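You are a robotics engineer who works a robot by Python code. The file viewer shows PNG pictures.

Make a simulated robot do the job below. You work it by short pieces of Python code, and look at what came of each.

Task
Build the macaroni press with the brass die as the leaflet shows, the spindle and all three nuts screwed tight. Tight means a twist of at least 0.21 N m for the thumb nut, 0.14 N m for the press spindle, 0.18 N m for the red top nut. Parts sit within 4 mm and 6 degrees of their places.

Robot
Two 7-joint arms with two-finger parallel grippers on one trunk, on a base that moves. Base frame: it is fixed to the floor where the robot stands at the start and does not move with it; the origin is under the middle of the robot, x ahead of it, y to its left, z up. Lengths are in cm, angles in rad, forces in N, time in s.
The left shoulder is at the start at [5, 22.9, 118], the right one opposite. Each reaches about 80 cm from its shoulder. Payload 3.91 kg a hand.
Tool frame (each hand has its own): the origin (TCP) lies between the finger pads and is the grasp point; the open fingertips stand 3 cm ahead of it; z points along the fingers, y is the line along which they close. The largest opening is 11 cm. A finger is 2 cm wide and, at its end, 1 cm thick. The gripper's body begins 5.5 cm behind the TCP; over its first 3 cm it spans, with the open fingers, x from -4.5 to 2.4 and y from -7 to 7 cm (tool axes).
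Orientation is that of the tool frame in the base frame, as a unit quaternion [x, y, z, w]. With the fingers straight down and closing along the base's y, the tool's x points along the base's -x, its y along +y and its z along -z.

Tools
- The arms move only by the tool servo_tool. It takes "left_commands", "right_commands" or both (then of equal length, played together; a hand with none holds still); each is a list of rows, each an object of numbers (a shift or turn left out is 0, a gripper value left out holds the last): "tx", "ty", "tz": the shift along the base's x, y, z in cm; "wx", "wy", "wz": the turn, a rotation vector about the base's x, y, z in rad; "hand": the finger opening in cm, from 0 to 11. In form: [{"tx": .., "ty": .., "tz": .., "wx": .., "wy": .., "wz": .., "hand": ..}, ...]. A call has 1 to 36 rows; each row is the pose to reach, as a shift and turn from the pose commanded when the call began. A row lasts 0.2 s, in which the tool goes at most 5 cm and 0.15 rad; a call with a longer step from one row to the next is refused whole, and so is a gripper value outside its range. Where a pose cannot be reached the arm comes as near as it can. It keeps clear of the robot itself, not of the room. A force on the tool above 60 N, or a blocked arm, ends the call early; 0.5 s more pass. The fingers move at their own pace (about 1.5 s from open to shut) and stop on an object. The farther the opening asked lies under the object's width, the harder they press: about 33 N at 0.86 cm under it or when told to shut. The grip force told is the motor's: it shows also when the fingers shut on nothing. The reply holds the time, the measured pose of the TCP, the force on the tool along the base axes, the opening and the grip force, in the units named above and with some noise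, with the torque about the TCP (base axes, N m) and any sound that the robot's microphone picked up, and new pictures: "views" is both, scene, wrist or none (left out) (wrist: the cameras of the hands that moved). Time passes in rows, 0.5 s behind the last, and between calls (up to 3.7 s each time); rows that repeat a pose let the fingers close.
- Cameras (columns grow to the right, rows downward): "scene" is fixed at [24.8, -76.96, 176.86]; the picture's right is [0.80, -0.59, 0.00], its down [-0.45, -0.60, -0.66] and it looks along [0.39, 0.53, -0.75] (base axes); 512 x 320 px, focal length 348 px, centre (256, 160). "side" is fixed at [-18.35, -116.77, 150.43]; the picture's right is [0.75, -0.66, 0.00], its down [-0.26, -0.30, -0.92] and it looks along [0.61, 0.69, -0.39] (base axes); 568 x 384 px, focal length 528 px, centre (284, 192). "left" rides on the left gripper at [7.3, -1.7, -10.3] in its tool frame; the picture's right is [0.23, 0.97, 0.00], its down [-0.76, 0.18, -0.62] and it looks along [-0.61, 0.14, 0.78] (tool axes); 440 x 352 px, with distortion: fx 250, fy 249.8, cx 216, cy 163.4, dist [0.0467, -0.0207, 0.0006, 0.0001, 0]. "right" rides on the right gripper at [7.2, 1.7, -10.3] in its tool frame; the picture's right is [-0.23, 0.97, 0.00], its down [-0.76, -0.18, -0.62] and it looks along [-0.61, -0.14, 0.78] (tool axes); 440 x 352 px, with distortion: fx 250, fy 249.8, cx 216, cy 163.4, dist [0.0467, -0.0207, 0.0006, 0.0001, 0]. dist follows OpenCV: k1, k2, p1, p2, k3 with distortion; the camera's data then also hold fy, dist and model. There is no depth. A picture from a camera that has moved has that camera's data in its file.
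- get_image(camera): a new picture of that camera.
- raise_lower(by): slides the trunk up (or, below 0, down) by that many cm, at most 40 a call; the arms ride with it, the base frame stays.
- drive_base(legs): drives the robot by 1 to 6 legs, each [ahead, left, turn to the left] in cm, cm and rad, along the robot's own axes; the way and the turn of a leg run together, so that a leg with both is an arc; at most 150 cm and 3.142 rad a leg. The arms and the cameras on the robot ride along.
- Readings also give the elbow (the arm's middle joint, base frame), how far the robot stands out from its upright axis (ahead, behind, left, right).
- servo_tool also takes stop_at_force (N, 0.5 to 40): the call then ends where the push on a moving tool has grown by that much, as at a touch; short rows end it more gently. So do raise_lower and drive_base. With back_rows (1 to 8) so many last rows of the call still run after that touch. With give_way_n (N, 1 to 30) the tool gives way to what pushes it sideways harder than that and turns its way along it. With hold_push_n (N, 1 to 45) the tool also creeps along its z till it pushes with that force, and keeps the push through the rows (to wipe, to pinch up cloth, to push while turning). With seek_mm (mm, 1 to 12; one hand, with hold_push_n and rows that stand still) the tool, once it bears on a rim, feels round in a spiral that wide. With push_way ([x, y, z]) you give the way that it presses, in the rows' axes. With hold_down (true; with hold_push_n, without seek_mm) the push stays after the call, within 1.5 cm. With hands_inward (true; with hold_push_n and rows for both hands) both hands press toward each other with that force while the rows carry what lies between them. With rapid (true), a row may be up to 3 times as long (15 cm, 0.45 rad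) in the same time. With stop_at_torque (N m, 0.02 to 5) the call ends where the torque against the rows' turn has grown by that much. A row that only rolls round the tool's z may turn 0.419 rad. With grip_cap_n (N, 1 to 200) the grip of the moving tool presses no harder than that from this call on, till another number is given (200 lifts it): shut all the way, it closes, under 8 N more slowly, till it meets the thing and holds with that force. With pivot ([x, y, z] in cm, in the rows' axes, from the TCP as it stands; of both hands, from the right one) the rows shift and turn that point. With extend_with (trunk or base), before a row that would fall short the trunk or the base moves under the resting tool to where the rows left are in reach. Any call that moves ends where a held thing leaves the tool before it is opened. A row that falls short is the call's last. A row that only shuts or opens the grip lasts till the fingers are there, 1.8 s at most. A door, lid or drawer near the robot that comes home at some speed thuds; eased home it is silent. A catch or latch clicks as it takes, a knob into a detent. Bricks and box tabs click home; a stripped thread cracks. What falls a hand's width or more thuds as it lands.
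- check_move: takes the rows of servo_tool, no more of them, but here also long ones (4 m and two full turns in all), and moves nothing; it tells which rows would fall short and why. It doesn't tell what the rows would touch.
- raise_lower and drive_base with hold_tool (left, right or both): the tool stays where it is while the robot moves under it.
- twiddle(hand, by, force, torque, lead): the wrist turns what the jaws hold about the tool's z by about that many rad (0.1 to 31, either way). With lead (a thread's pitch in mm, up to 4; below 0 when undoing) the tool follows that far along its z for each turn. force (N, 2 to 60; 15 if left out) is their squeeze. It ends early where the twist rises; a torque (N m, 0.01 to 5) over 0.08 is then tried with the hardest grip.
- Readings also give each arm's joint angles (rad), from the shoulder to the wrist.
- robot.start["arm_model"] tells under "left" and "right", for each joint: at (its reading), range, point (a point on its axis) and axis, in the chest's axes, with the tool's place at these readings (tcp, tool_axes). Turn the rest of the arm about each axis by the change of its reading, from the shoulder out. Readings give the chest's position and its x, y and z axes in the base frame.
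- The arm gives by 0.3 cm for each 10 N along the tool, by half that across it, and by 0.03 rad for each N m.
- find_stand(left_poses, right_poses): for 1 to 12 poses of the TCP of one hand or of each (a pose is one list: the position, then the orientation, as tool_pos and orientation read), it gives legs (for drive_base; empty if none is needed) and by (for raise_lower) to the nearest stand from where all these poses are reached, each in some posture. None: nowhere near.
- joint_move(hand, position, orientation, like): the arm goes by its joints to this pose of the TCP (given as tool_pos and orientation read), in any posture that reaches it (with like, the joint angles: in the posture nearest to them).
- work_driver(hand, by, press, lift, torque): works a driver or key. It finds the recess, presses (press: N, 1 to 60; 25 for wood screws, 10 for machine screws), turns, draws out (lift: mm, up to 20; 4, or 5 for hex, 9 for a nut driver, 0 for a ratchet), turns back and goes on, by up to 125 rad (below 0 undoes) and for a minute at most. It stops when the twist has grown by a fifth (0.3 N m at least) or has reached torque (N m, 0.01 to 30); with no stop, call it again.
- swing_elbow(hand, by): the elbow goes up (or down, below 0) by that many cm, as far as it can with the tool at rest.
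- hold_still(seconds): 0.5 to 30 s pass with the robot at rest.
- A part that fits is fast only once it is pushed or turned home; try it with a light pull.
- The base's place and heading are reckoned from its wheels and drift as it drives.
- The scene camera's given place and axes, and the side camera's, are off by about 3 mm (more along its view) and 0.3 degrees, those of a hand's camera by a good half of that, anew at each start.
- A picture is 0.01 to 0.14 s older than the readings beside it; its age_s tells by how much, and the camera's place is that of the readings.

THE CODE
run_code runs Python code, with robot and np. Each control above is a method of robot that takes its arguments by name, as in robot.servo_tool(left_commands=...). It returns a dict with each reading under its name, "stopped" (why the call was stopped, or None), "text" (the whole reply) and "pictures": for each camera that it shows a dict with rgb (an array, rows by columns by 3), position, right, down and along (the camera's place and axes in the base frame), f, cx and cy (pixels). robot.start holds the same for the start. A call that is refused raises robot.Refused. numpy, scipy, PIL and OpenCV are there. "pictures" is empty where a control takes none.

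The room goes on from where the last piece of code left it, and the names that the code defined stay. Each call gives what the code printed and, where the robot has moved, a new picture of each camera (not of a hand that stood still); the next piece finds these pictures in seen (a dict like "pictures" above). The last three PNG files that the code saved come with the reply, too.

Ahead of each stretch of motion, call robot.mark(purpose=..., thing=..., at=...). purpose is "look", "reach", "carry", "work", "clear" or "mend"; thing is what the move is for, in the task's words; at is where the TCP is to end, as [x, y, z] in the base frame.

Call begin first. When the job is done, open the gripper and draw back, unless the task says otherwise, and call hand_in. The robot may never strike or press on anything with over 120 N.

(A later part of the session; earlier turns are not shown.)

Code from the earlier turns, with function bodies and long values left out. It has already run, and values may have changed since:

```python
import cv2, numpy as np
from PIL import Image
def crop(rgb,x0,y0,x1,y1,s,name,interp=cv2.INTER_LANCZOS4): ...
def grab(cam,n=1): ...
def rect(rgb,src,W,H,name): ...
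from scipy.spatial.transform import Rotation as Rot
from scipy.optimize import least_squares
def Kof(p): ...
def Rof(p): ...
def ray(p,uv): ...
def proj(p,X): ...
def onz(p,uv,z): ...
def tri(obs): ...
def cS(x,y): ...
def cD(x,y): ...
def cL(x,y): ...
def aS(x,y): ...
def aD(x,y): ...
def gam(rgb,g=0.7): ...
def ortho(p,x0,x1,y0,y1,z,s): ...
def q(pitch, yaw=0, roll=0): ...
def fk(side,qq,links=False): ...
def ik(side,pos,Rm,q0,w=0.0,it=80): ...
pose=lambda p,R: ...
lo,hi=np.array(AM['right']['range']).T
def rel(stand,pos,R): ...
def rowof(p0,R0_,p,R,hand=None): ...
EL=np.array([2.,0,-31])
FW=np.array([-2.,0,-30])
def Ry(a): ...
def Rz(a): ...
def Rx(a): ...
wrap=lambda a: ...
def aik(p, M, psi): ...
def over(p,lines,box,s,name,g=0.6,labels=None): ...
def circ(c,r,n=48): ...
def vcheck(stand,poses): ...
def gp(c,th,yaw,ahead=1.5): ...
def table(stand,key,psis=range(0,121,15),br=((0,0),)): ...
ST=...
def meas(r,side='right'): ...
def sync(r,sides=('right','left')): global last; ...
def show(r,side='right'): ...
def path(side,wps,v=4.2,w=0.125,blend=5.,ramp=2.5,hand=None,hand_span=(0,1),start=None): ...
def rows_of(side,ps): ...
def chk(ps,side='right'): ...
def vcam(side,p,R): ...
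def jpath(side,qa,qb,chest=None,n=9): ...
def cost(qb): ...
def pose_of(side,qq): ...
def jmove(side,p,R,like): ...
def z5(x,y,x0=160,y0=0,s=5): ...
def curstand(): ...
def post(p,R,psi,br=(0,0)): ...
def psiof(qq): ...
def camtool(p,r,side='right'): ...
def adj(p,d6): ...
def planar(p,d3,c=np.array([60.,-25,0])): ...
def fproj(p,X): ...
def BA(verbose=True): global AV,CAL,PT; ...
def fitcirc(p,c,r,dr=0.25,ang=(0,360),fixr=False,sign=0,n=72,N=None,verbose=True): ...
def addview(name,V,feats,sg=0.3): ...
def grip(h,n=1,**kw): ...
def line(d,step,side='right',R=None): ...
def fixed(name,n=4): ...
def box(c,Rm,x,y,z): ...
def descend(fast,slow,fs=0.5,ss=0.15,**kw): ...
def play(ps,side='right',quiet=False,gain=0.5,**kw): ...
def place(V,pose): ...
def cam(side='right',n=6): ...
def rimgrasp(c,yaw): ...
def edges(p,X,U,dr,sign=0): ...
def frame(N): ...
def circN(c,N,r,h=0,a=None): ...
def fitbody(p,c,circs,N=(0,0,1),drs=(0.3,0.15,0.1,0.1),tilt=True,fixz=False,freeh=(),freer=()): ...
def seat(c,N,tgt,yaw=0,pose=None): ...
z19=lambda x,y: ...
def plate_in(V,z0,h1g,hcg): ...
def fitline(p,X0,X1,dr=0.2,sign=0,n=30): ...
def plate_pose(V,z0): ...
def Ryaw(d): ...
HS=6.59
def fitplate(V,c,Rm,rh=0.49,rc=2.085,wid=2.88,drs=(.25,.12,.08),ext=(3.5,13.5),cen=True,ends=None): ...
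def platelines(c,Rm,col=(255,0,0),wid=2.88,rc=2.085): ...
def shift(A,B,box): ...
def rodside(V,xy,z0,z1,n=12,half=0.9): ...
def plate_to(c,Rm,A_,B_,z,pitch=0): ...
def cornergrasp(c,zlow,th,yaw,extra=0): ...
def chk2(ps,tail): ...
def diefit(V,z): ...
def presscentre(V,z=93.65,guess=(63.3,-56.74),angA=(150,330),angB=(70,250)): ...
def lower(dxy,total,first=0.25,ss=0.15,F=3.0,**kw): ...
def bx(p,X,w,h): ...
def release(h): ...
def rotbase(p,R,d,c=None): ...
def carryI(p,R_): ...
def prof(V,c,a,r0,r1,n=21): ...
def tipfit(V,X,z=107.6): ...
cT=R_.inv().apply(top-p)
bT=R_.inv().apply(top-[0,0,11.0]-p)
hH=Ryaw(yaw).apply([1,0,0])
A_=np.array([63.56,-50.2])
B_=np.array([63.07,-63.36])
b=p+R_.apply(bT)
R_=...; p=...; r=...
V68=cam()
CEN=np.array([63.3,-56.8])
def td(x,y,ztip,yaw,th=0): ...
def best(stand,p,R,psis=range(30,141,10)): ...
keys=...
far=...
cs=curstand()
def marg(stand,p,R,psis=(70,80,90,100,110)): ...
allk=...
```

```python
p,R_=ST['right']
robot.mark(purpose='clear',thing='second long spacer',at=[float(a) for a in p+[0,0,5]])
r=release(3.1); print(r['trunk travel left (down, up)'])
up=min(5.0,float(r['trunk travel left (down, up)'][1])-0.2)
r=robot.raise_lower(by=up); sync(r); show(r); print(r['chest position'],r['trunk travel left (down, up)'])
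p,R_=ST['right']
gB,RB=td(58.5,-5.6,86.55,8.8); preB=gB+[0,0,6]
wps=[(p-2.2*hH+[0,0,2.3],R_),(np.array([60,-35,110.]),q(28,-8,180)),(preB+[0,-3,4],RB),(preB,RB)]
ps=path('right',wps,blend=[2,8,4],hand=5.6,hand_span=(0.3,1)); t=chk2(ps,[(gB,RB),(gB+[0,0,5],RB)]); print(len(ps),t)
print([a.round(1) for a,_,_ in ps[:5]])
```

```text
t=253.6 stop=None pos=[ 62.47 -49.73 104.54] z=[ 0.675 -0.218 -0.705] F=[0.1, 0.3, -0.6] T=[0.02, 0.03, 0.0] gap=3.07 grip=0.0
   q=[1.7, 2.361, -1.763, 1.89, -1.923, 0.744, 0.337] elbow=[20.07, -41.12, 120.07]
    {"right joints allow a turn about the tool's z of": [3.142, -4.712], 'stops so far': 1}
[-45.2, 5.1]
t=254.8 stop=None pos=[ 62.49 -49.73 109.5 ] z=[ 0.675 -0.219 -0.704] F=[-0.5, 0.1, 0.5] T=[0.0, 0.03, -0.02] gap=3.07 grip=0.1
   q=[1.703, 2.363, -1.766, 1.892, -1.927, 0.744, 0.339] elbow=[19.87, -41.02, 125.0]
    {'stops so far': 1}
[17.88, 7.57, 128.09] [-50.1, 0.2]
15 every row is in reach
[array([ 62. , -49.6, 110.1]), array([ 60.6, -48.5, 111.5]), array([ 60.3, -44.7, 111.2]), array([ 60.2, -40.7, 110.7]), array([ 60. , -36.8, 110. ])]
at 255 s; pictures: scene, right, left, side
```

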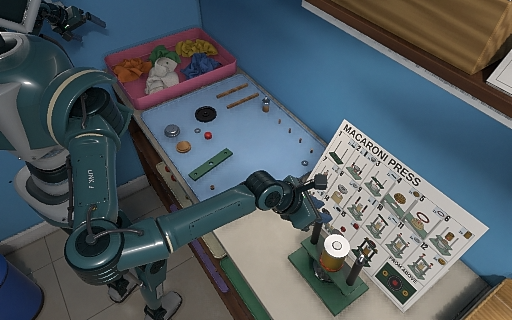

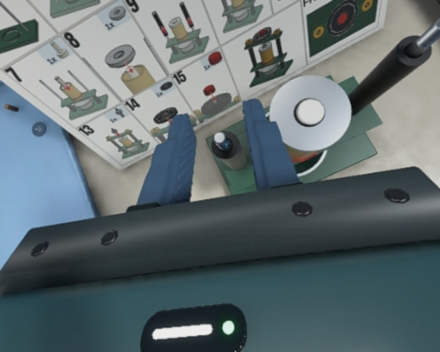

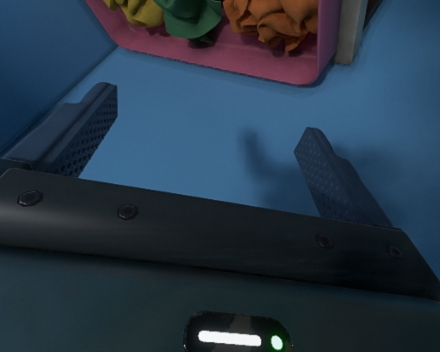

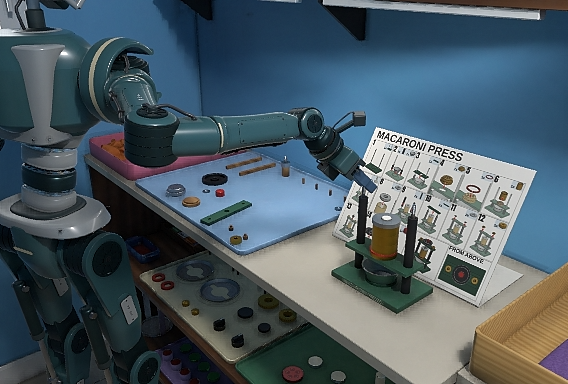

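```python
wps=[(p-2.2*hH+[0,0,2.8],R_),(np.array([60,-35,110.5]),q(28,-8,180)),(preB+[0,-3,4],RB),(preB,RB)]
ps=path('right',wps,blend=[1.5,8,4],hand=5.6,hand_span=(0.3,1))
robot.mark(purpose='reach',thing='top bar',at=[float(a) for a in gB])
r=play(ps); V69=cam()
Rm0=Rot.from_euler('z',8.8,degrees=True); c0=np.array([58.5,-5.6,87.37])
im=over(V69,platelines(c0,Rm0,wid=1.8,rc=0.6),(60,0,380,230),4,'a.png',g=0.7)
```

```text
err [-0.04 -0.06  0.01] [-0.     0.004  0.001]
t=258.4 stop=None pos=[58.46 -5.66 95.56] z=[-0.004 -0.    -1.   ] F=[0.4, 0.3, -0.6] T=[0.0, 0.0, 0.0] gap=5.58 grip=0.1
   q=[1.311, 1.187, -1.792, 2.187, -1.929, 1.26, 1.283] elbow=[52.99, -33.56, 124.66]
    {"right joints allow a turn about the tool's z of": [1.745, -4.363], 'stops so far': 1}
at 258 s; pictures: scene, right, side, a.png
```

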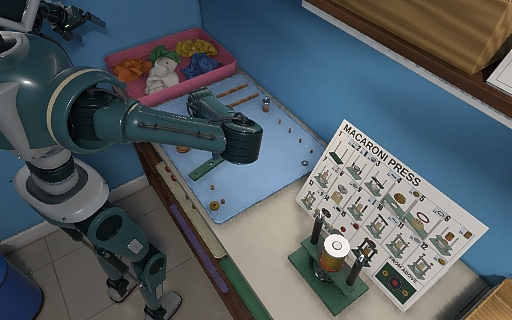

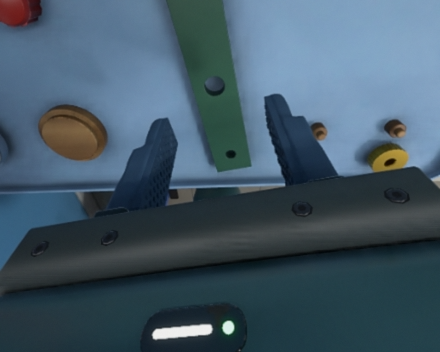

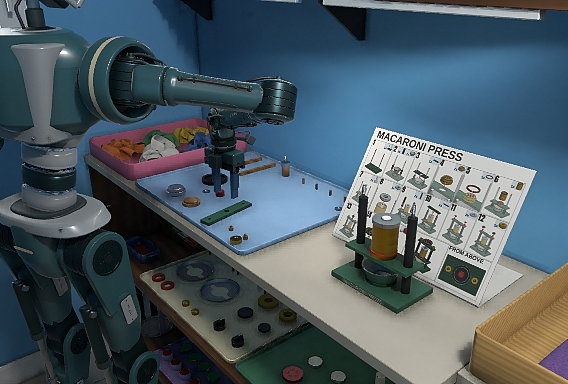

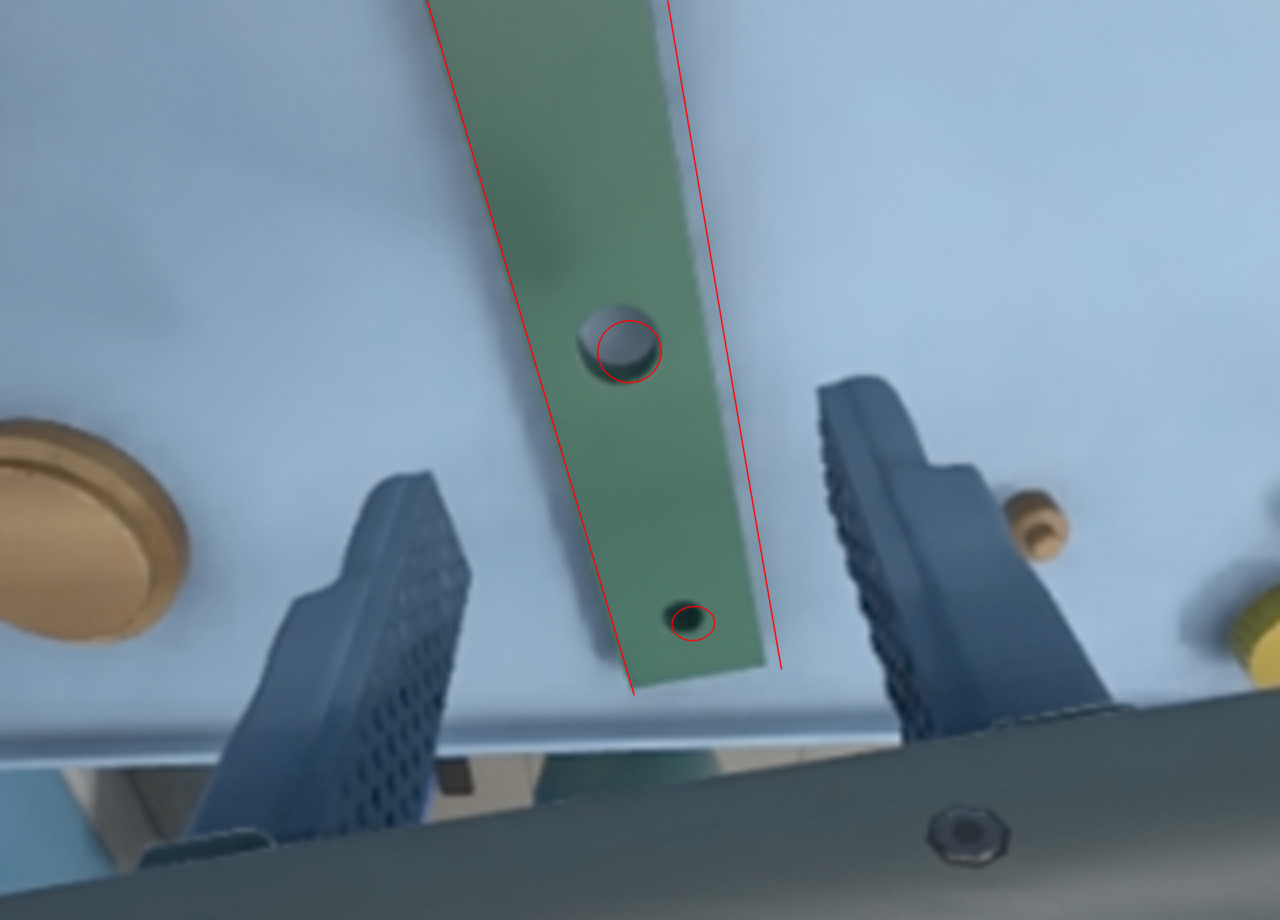

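```python
def fitbar(V,c,Rm,wid=1.62,rc=0.77,rh=0.48,drs=(.25,.12,.08),ext=(-7.8,2.5),level=True,near=True,fixz=False,freew=True):
    c=np.array(c,float)
    for dr in drs:
        M=Rm.as_matrix(); a=np.radians(np.arange(0,360,10)); U=np.c_[np.cos(a),np.sin(a),0*a]; E=[]
        for cx,r_ in ((0,rc),)+(((-HS,rh),) if near else ()):
            X=c+(U*r_+[cx,0,0])@M.T; uv,w=edges(V,X,U@M.T,dr,0); E.append(('c',cx,r_,ray(V,uv).reshape(-1,3),w))
        ex=ext if hasattr(ext[0],'__len__') else [ext]
        xs=np.concatenate([np.linspace(u,v,20) for u,v in ex])
        for s in(1,-1):
            X=c+np.c_[xs,np.full(len(xs),s*wid),0*xs]@M.T
            uv,w=edges(V,X,np.tile(s*M[:,1],(len(xs),1)),dr,0); E.append(('l',s,wid,ray(V,uv),w))
        def f(x):
            M2=Rot.from_rotvec(x[3:6]).as_matrix()@M; cc=c+x[:3]; n=M2[:,2]; o=[]
            for k,a1,a2,d,w in E:
                Y=(V['position']+d*(((cc-V['position'])@n)/(d@n))[:,None]-cc)@M2
                o.append(w*(np.hypot(Y[:,0]-a1,Y[:,1])-a2-(x[6] if a1==0 else x[7]) if k=='c' else a1*Y[:,1]-a2-x[8]))
            o.append([5*(M2[2,1]-M[2,1]),(50 if level else 0.01)*(M2[2,0]-M[2,0]),(100 if fixz else .001)*x[2]]+list(x[6:]*(0.01 if freew else 100))); return np.concatenate(o)
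        o=least_squares(f,np.zeros(9),loss='soft_l1',f_scale=0.015); c=c+o.x[:3]; Rm=Rot.from_rotvec(o.x[3:6])*Rm; rc+=o.x[6]; rh+=o.x[7]; wid+=o.x[8]
    print('   bar',c.round(3),'ypr',Rm.as_euler('ZYX',degrees=True).round(2),'rc,rh,wid',round(rc,3),round(rh,3),round(wid,3),'res',np.median(np.abs(o.fun)).round(4))
    return c,Rm
cb,Rm=fitbar(V69,[58.65,-5.42,87.37],Rm0)
cb2,Rm2=fitbar(V69,[58.65,-5.42,87.37],Rm0,fixz=True)
im=over(V69,platelines(cb2,Rm2,wid=1.63,rc=0.77),(140,0,300,190),5,'a.png',g=0.7)
# the near thumb nut
cn,rn=fitcirc(V69,onz(V69,np.array([388,158.]),87.8),1.5,dr=0.35)
```

```text
bar [58.582 -5.403 87.197] ypr [ 8.61 -0.    0.1 ] rc,rh,wid 0.774 0.461 1.689 res 0.0076
   bar [58.676 -5.401 87.37 ] ypr [ 8.62 -0.25  0.04] rc,rh,wid 0.778 0.457 1.676 res 0.0089
   circle [ 51.026 -19.922  87.8  ] r 1.602 res 0.103 n 72
at 258 s; pictures: a.png
```

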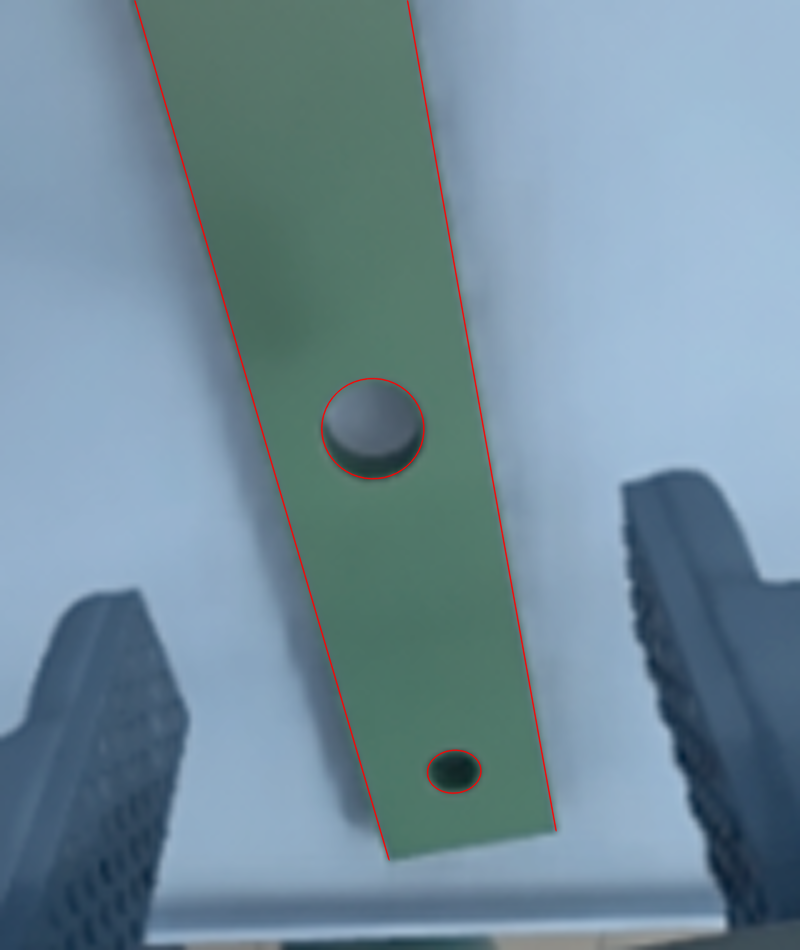

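```python
gB,RB=td(58.6,-5.40,86.48,8.6)
r=play(path('right',[(gB+[0,0,2.5],RB),(gB+[0,0,0.6],RB)],v=2.5,blend=1.5,hand=4.8))
p,R_=ST['right']; r=play([(p+(gB-p)*k,RB,None) for k in (0.4,0.75,1)],stop_at_force=5)
V70=cam(); cb,Rm=fitbar(V70,[58.6,-5.4,87.25],Rm,near=False,fixz=True,ext=(-0.5,3.0),wid=1.68)
p,R_=ST['right']; print(R_.inv().apply(cb-p)); assert abs(R_.inv().apply(cb-p)[1])<0.3
r=grip(2.3); V71=cam()
im=over(V71,platelines(cb,Rm,wid=1.68,rc=0.77),(120,0,320,220),4,'a.png',g=0.7)
```

```text
err [-0.1  -0.07 -0.14] [-0.     0.004  0.004]
t=259.8 stop=None pos=[58.5  -5.47 89.94] z=[-0.004 -0.    -1.   ] F=[0.2, 0.0, -0.2] T=[-0.02, 0.05, 0.0] gap=4.75 grip=0.1
   q=[1.19, 1.114, -1.829, 2.07, -2.037, 1.147, 1.297] elbow=[53.51, -31.99, 122.3]
    {"right joints allow a turn about the tool's z of": [1.745, -4.363], 'stops so far': 1}
   err [ 0.04 -0.1   0.12] [-0.     0.004  0.004]
t=260.6 stop=None pos=[58.64 -5.5  89.6 ] z=[-0.004 -0.    -1.   ] F=[-0.3, 0.5, 0.0] T=[0.02, 0.02, -0.01] gap=4.75 grip=0.1
   q=[1.183, 1.105, -1.831, 2.058, -2.042, 1.14, 1.299] elbow=[53.73, -31.91, 122.14]
    {"right joints allow a turn about the tool's z of": [1.745, -4.363], 'stops so far': 1}
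   bar [58.494 -5.483 87.25 ] ypr [ 8.5  -0.    0.12] rc,rh,wid 0.766 0.48 1.691 res 0.0066
[-0.125  0.014  2.29 ]
t=261.4 stop=None pos=[58.65 -5.5  89.58] z=[-0.002 -0.    -1.   ] F=[-0.2, 1.0, 0.4] T=[-0.01, 0.0, -0.01] gap=3.37 grip=33.1
   q=[1.182, 1.103, -1.831, 2.058, -2.044, 1.14, 1.299] elbow=[53.73, -31.91, 122.14]
    {"right joints allow a turn about the tool's z of": [1.745, -4.363], 'stops so far': 1}
at 261 s; pictures: scene, right, side, a.png
```

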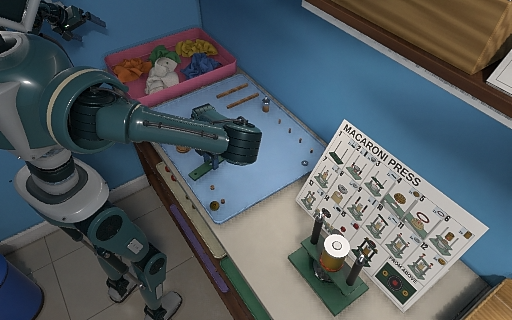

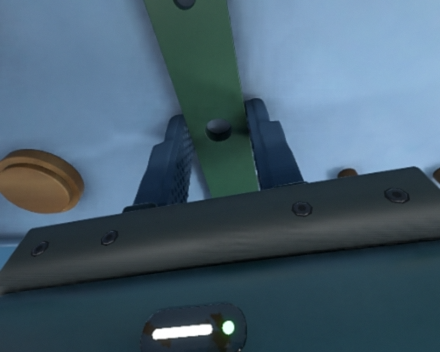

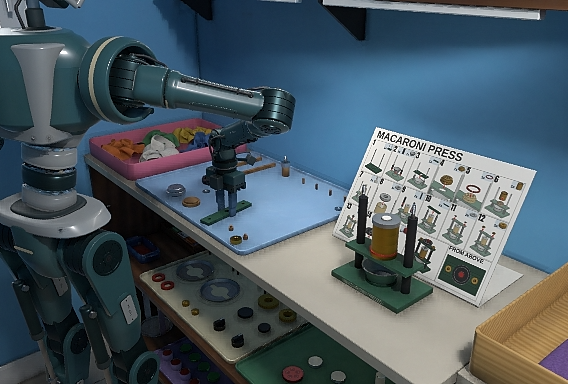

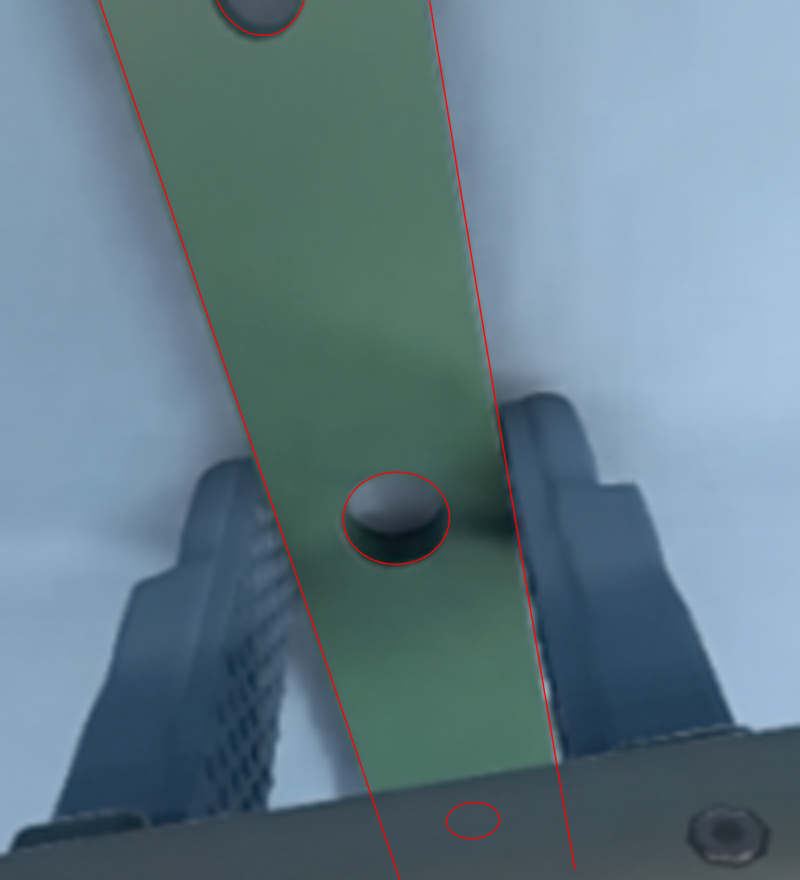

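```python
p,R_=ST['right']; cT=R_.inv().apply(cb-p); RmT=R_.inv()*Rm
yawAB=np.degrees(np.arctan2(*(B_-A_)[::-1])); print(yawAB)
RP=Rot.from_euler('z',yawAB,degrees=True)*RmT.inv(); mid=(A_+B_)/2
pB=np.r_[mid,105.65]-RP.apply(cT); hiP=pB+[0,0,3.3]; look=pB+[-3.8,-1.3,6.3]
wps=[(p+[0,0,7],R_),(np.array([58,-28,111.]),q(0,-42,180)),(look+[-0.5,6,0.7],q(0,-85,180)),(look,RP)]
ps=path('right',wps,blend=[4,10,4]); t=chk2(ps,[(hiP,RP),(pB,RP)]); print(len(ps),t,pB,look); assert 'every' in t
robot.mark(purpose='carry',thing='top bar onto the rods',at=[float(a) for a in pB])
r=play(ps); V72=cam(); p,R_=ST['right']; c=p+R_.apply(cT); Rm=R_*RmT
cA,_=tipfit(V72,A_,107.5); cB,_=tipfit(V72,B_,107.5); print(cA,cB,np.linalg.norm(cA-cB))
im=over(V72,platelines(c,Rm,wid=1.68,rc=0.77)+[(circ(cA,.3),(255,255,0)),(circ(cB,.3),(255,255,0))],(90,0,320,220),5,'a.png',g=0.8)
```

```text
-92.13236843655402
19 every row is in reach [ 63.329 -56.91  107.94 ] [ 59.529 -58.21  114.24 ]
   err [0.181 0.01  0.03 ] [-0.003  0.002  0.002]
t=265.7 stop=None pos=[ 59.71 -58.2  114.27] z=[-0.004 -0.001 -1.   ] F=[0.2, 0.4, -1.8] T=[0.02, -0.02, -0.01] gap=3.37 grip=32.8
   q=[1.525, 1.894, -1.36, 1.059, -1.646, 1.728, 1.134] elbow=[34.01, -43.1, 128.62]
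    {"right joints allow a turn about the tool's z of": [1.745, -4.014], 'stops so far': 1}
[ 63.459 -50.066 107.5  ] [ 62.99  -63.247 107.5  ] 13.18906741309689
at 266 s; pictures: scene, right, side, a.png
```

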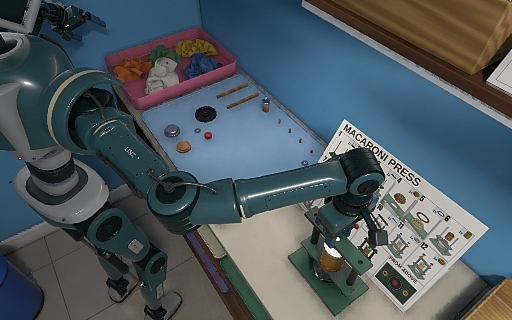

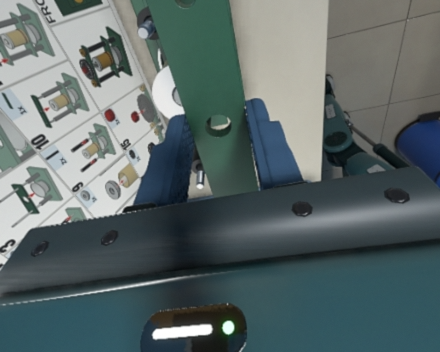

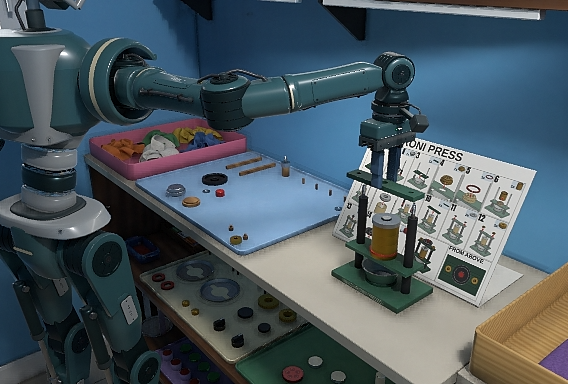

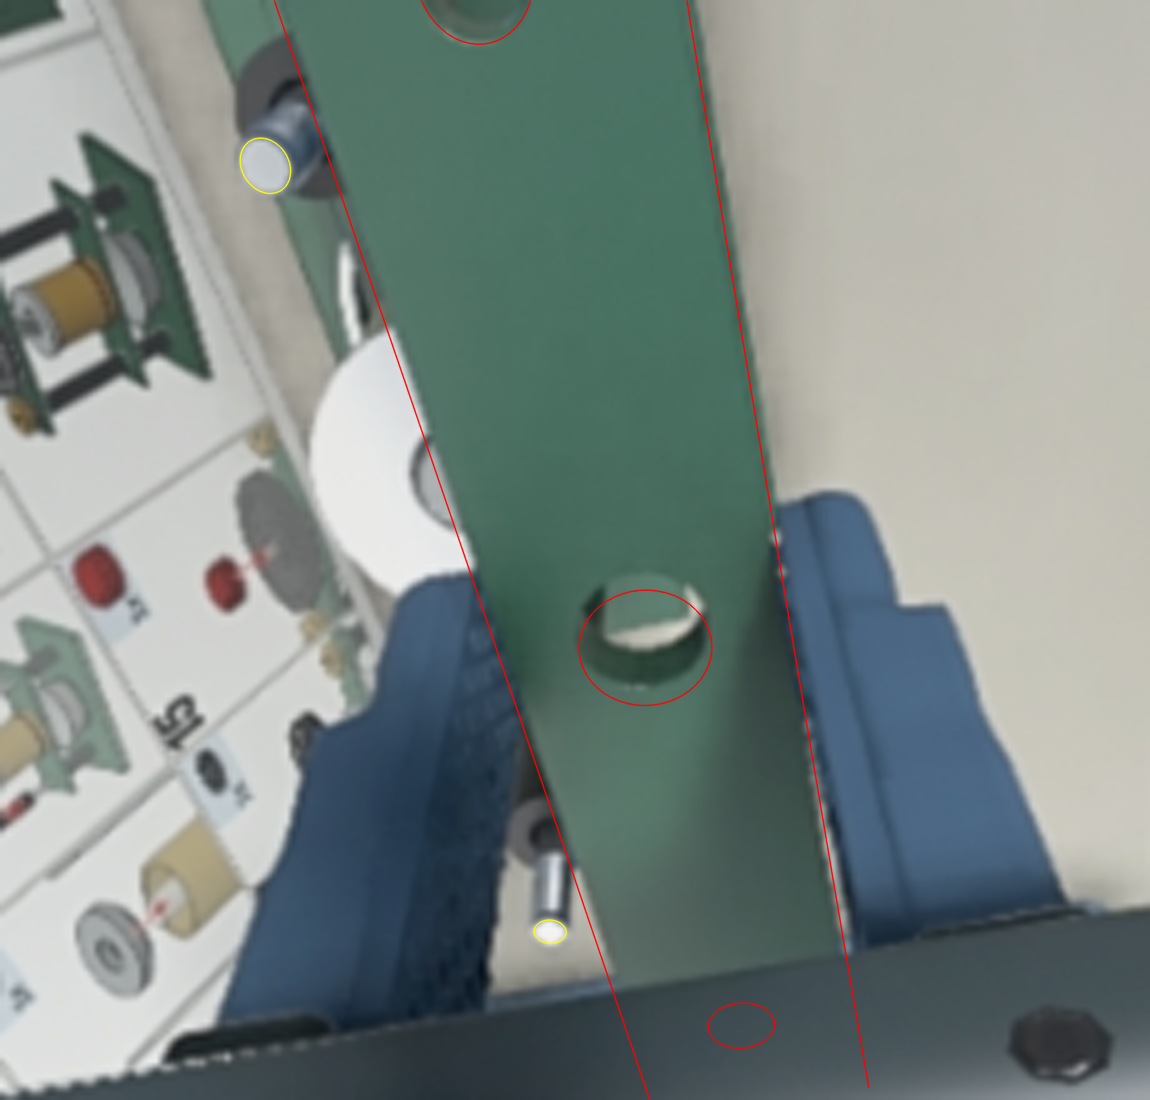

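```python
def fitbar2(V,c,Rm,wid=1.688,rc=0.77,rh=0.465,drs=(.3,.15,.1,.08),ext=((-4.5,-1.8),(1.6,6.5)),far=True):
    c=np.array(c,float)
    for dr in drs:
        M=Rm.as_matrix(); E=[]
        for cx,r_,an in ((0,rc,(0,360)),)+(((HS,rh,(120,250)),) if far else ()):
            a=np.radians(np.arange(*an,10)); U=np.c_[np.cos(a),np.sin(a),0*a]
            X=c+(U*r_+[cx,0,0])@M.T; ok=fproj(V,X)[:,1]>2.5
            if ok.sum()<3: continue
            uv,w=edges(V,X[ok],(U@M.T)[ok],min(dr,.15) if cx else dr,0); E.append(('c',cx,r_,ray(V,uv).reshape(-1,3),w))
        xs=np.concatenate([np.linspace(u,v,20) for u,v in ext])
        for s in(1,-1):
            X=c+np.c_[xs,np.full(len(xs),s*wid),0*xs]@M.T
            uv,w=edges(V,X,np.tile(s*M[:,1],(len(xs),1)),dr,0); E.append(('l',s,wid,ray(V,uv),w))
        def f(x):
            M2=Rot.from_rotvec(x[3:6]).as_matrix()@M; cc=c+x[:3]; n=M2[:,2]; o=[]
            for k,a1,a2,d,w in E:
                Y=(V['position']+d*(((cc-V['position'])@n)/(d@n))[:,None]-cc)@M2
                o.append(w*(np.hypot(Y[:,0]-a1,Y[:,1])-a2 if k=='c' else a1*Y[:,1]-a2))
            o.append([5*(M2[2,1]-M[2,1])]); return np.concatenate(o)
        o=least_squares(f,np.zeros(6),loss='soft_l1',f_scale=0.015); c=c+o.x[:3]; Rm=Rot.from_rotvec(o.x[3:6])*Rm
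    print('   bar',c.round(3),'ypr',Rm.as_euler('ZYX',degrees=True).round(2),'res',np.median(np.abs(o.fun)).round(4))
    return c,Rm
print(c)
c2,Rm2=fitbar2(V72,c-[0,0,0.3],Rm); print(R_.inv().apply(c2-p))
im=over(V72,platelines(c2,Rm2,wid=1.688,rc=0.77),(130,0,290,210),5,'a.png',g=0.8)
S=fixed('side',8)
def boxl(c,Rm,L=8.3,w=1.688,t=1.0):
    M=Rm.as_matrix(); P=np.array([[-L,-w,0],[L,-w,0],[L,w,0],[-L,w,0],[-L,-w,0]]); return [(c+P@M.T,(255,0,0)),(c+(P-[0,0,t])@M.T,(255,255,0))]
a=over(S,boxl(c2,Rm2),(335,150,435,210),12,None,g=0.7); b=over(S,[],(335,150,435,210),12,None,g=0.7); Image.fromarray(a).save('b.png'); Image.fromarray(b).save('c.png')
```

```text
[ 59.602 -58.079 111.965]
   bar [ 59.588 -58.14  111.68 ] ypr [-92.8   -4.04   0.23] res 0.0113
[-0.063  0.026  2.575]
at 266 s; pictures: a.png, b.png, c.png
```

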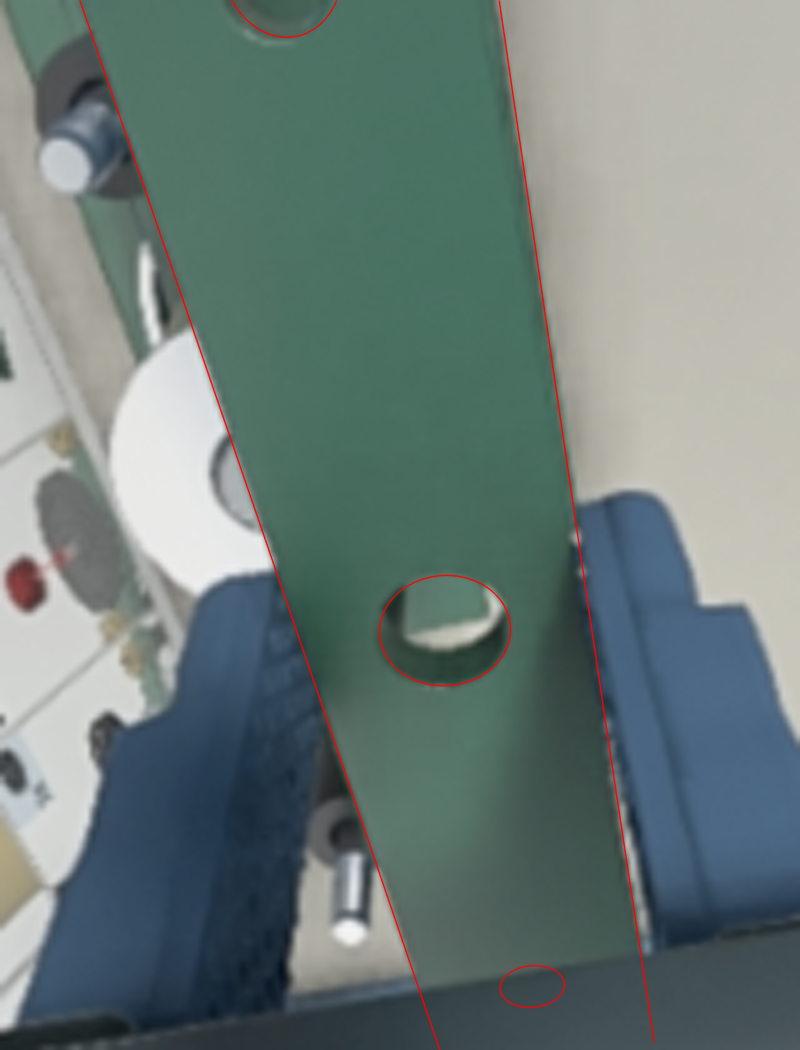

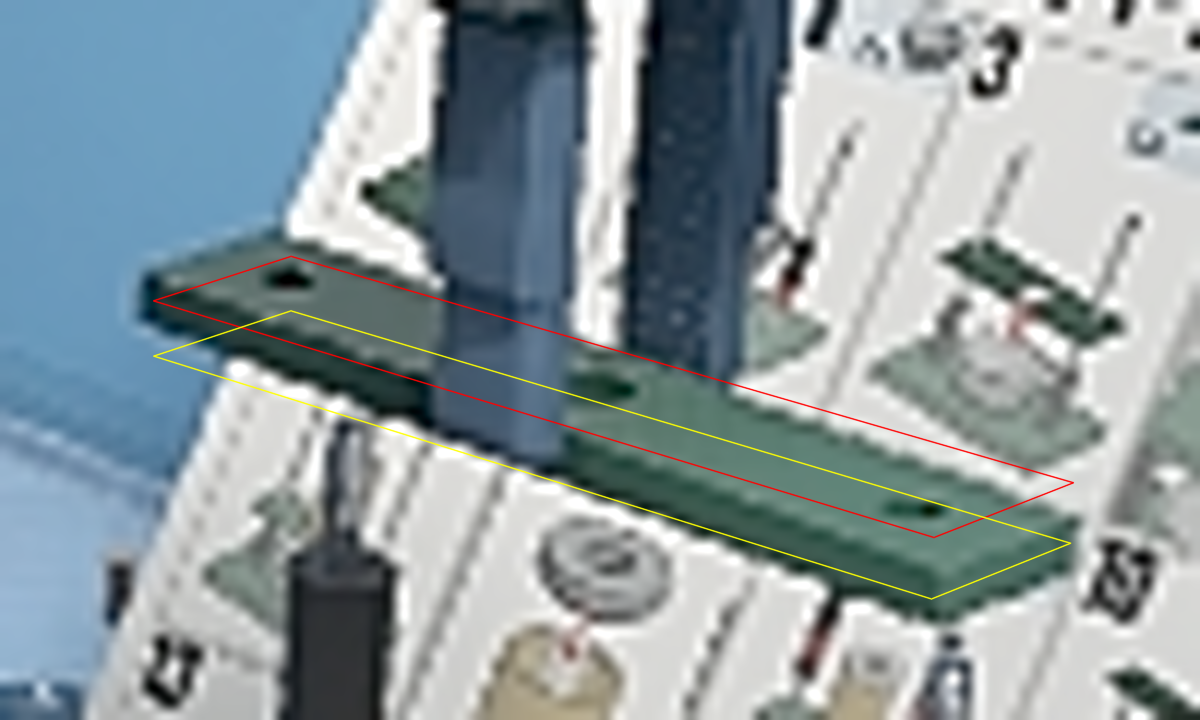

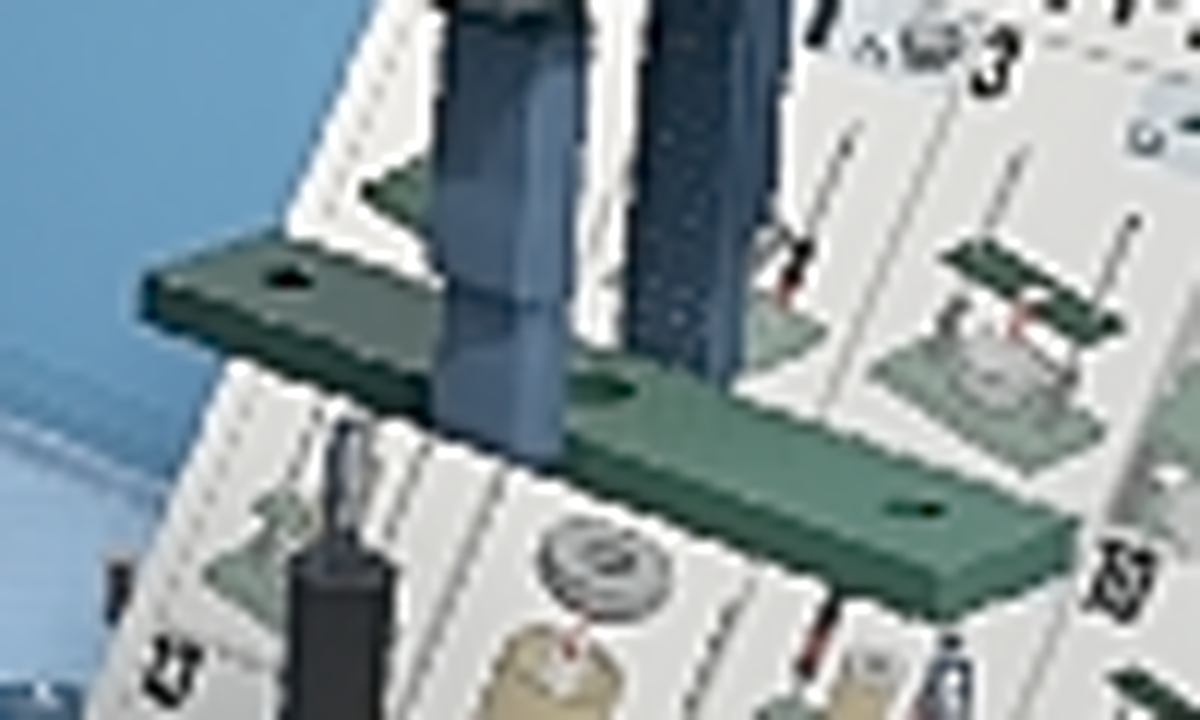

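```python
V73=cam(); print(shift(V72,V73,(200,110,240,145)))
def sp(x,y): return z5(x,y,335,150,12)
# side-camera offset from the rod spacers' tops
print('A tip px',(proj(S,cA)-[335,150]+.5)*12,'B tip px',(proj(S,cB)-[335,150]+.5)*12)
for dz,pt in ((0,0),(-0.3,0),(-0.3,1),(-0.3,-1)):
    Rm_=Rm*Rot.from_euler('y',pt,degrees=True); M=Rm_.as_matrix(); cc=c+[0,0,dz]
    print(dz,pt,[((proj(S,cc+k*HS*M[:,0])-[335,150]+.5)*12).round(0) for k in(-1,0,1)])
for dz in (-0.2,-0.3,-0.4):
    ch,rh=fitcirc(V73,c+[0,0,dz],0.77,dr=0.15); cf,_=fitcirc(V73,c+[0,0,dz]+HS*Rm.as_matrix()[:,0],0.47,dr=0.12,ang=[(50,140)],fixr=True); print(dz,np.linalg.norm(cf-ch))
cc=c+[0,0,-0.3]
im=over(V73,platelines(cc,Rm,wid=1.688,rc=0.77),(130,0,290,210),5,'a.png',g=0.8)
a=over(S,boxl(cc,Rm)+[(cc+k*HS*Rm.as_matrix()[:,0],(255,0,0)) for k in(-1,0,1)]+[(cA,(0,255,0)),(cB,(0,255,0)),(circ(np.r_[cA[:2],104.62],1),(0,255,0)),(circ(np.r_[cB[:2],104.62],1),(0,255,0))],(335,150,435,225),12,'b.png',g=0.7)
```

```text
(array([0., 0.], dtype=float32), 1.0)
A tip px [350.735 423.735] B tip px [950.995 660.757]
0 0 [array([291., 259.]), array([589., 370.]), array([916., 491.])]
-0.3 0 [array([290., 276.]), array([588., 387.]), array([914., 509.])]
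-0.3 1 [array([291., 269.]), array([588., 387.]), array([913., 515.])]
-0.3 -1 [array([290., 282.]), array([588., 387.]), array([914., 502.])]
   circle [ 59.599 -58.207 111.765] r 0.75 res 0.011 n 72
   circle [ 59.372 -64.651 111.776] r 0.47 res 0.005 n 18
-0.2 6.4479531932719
   circle [ 59.612 -58.151 111.665] r 0.756 res 0.011 n 72
   circle [ 59.382 -64.641 111.676] r 0.47 res 0.004 n 18
-0.3 6.49422797063089
   circle [ 59.626 -58.095 111.565] r 0.762 res 0.011 n 72
   circle [ 59.394 -64.631 111.576] r 0.47 res 0.006 n 18
-0.4 6.54072245639837
at 266 s; pictures: a.png, b.png
```

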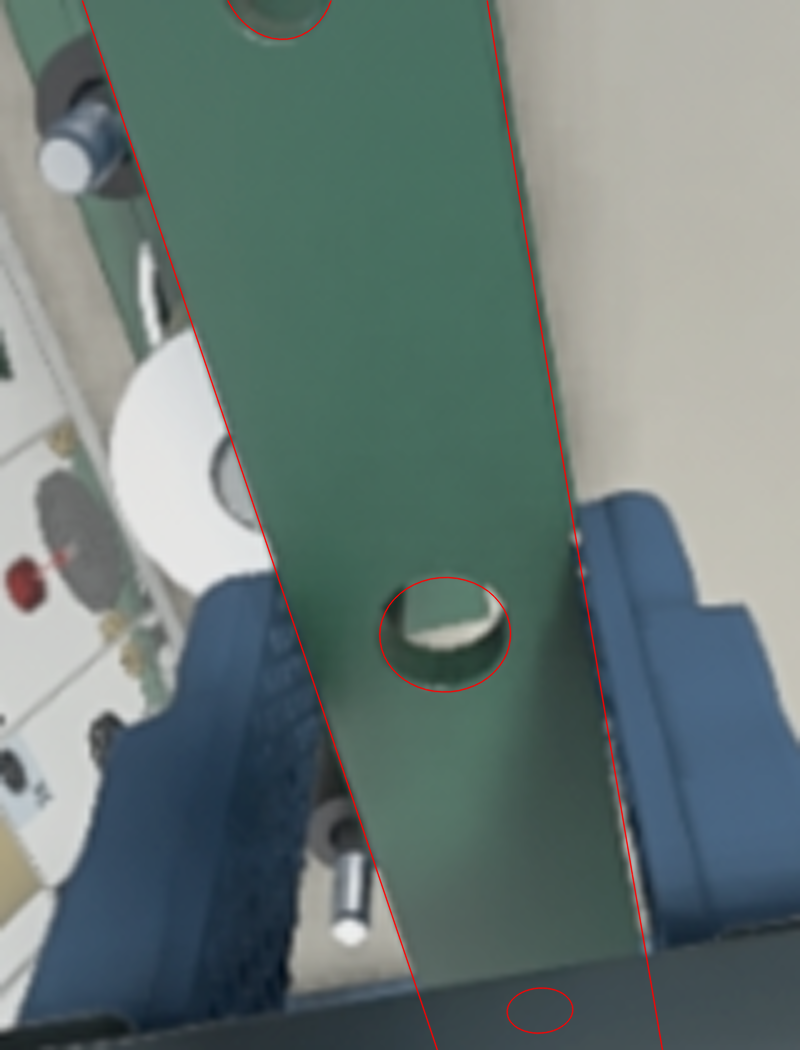

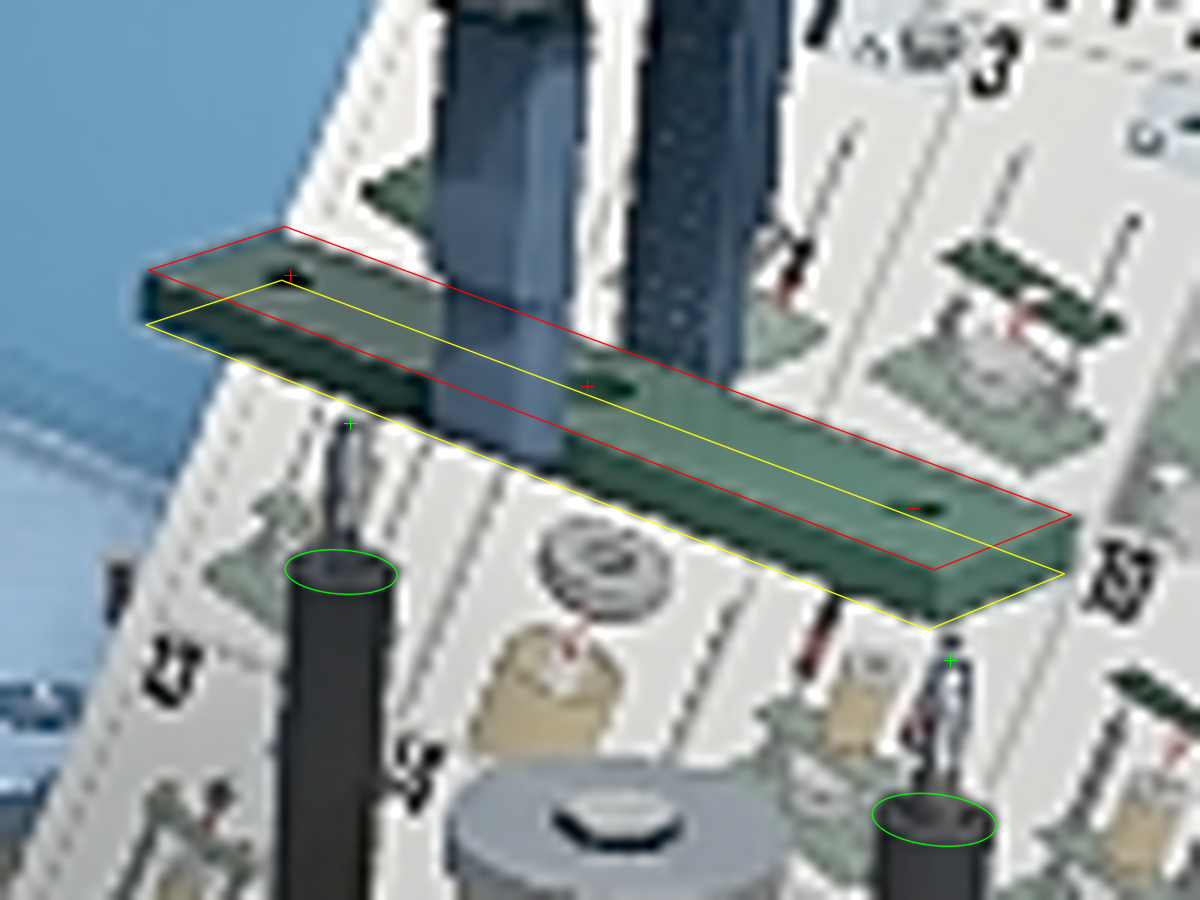

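```python
cnow=np.array([59.62,-58.11,111.62]); cT=R_.inv().apply(cnow-p)
mid=(cA+cB)[:2]/2; hiP=p+np.r_[mid-cnow[:2],108.8-cnow[2]]
r=play(path('right',[(hiP+[-0.8,-0.3,1.2],R_),(hiP,R_)],v=1.6,blend=1.5)); V74=cam(); p,R_=ST['right']; c=p+R_.apply(cT); Rm=R_*RmT; print(c)
ch,rh=fitcirc(V74,c,0.76,dr=0.15)
im=over(V74,platelines(c,Rm,wid=1.688,rc=0.77)+[(circ(np.r_[c[:2]+HS*Rm.as_matrix()[:2,0],107.5],.3),(255,255,0))],(130,0,290,160),6,'a.png',g=0.7)
S=fixed('side',8)
a=over(S,[(c+k*HS*Rm.as_matrix()[:,0],(255,0,0)) for k in(-1,0,1)]+[(circ(np.r_[c[:2]+k*HS*Rm.as_matrix()[:2,0],104.62],1),(0,255,0)) for k in (-1,1)],(345,165,435,225),13,'b.png',g=0.7)
```

```text
err [-0.034 -0.048 -0.115] [-0.002  0.001  0.001]
t=267.3 stop=None pos=[ 63.19 -56.8  111.32] z=[-0.004 -0.001 -1.   ] F=[-0.7, -0.4, -2.6] T=[-0.01, 0.01, 0.0] gap=3.37 grip=33.3
   q=[1.503, 1.805, -1.447, 1.007, -1.593, 1.632, 1.175] elbow=[36.79, -42.51, 128.65]
    {"right joints allow a turn about the tool's z of": [1.745, -4.189], 'stops so far': 1}
[ 63.206 -56.683 108.742]
   circle [ 63.217 -56.703 108.742] r 0.767 res 0.016 n 72
at 267 s; pictures: scene, right, side, a.png, b.png
```

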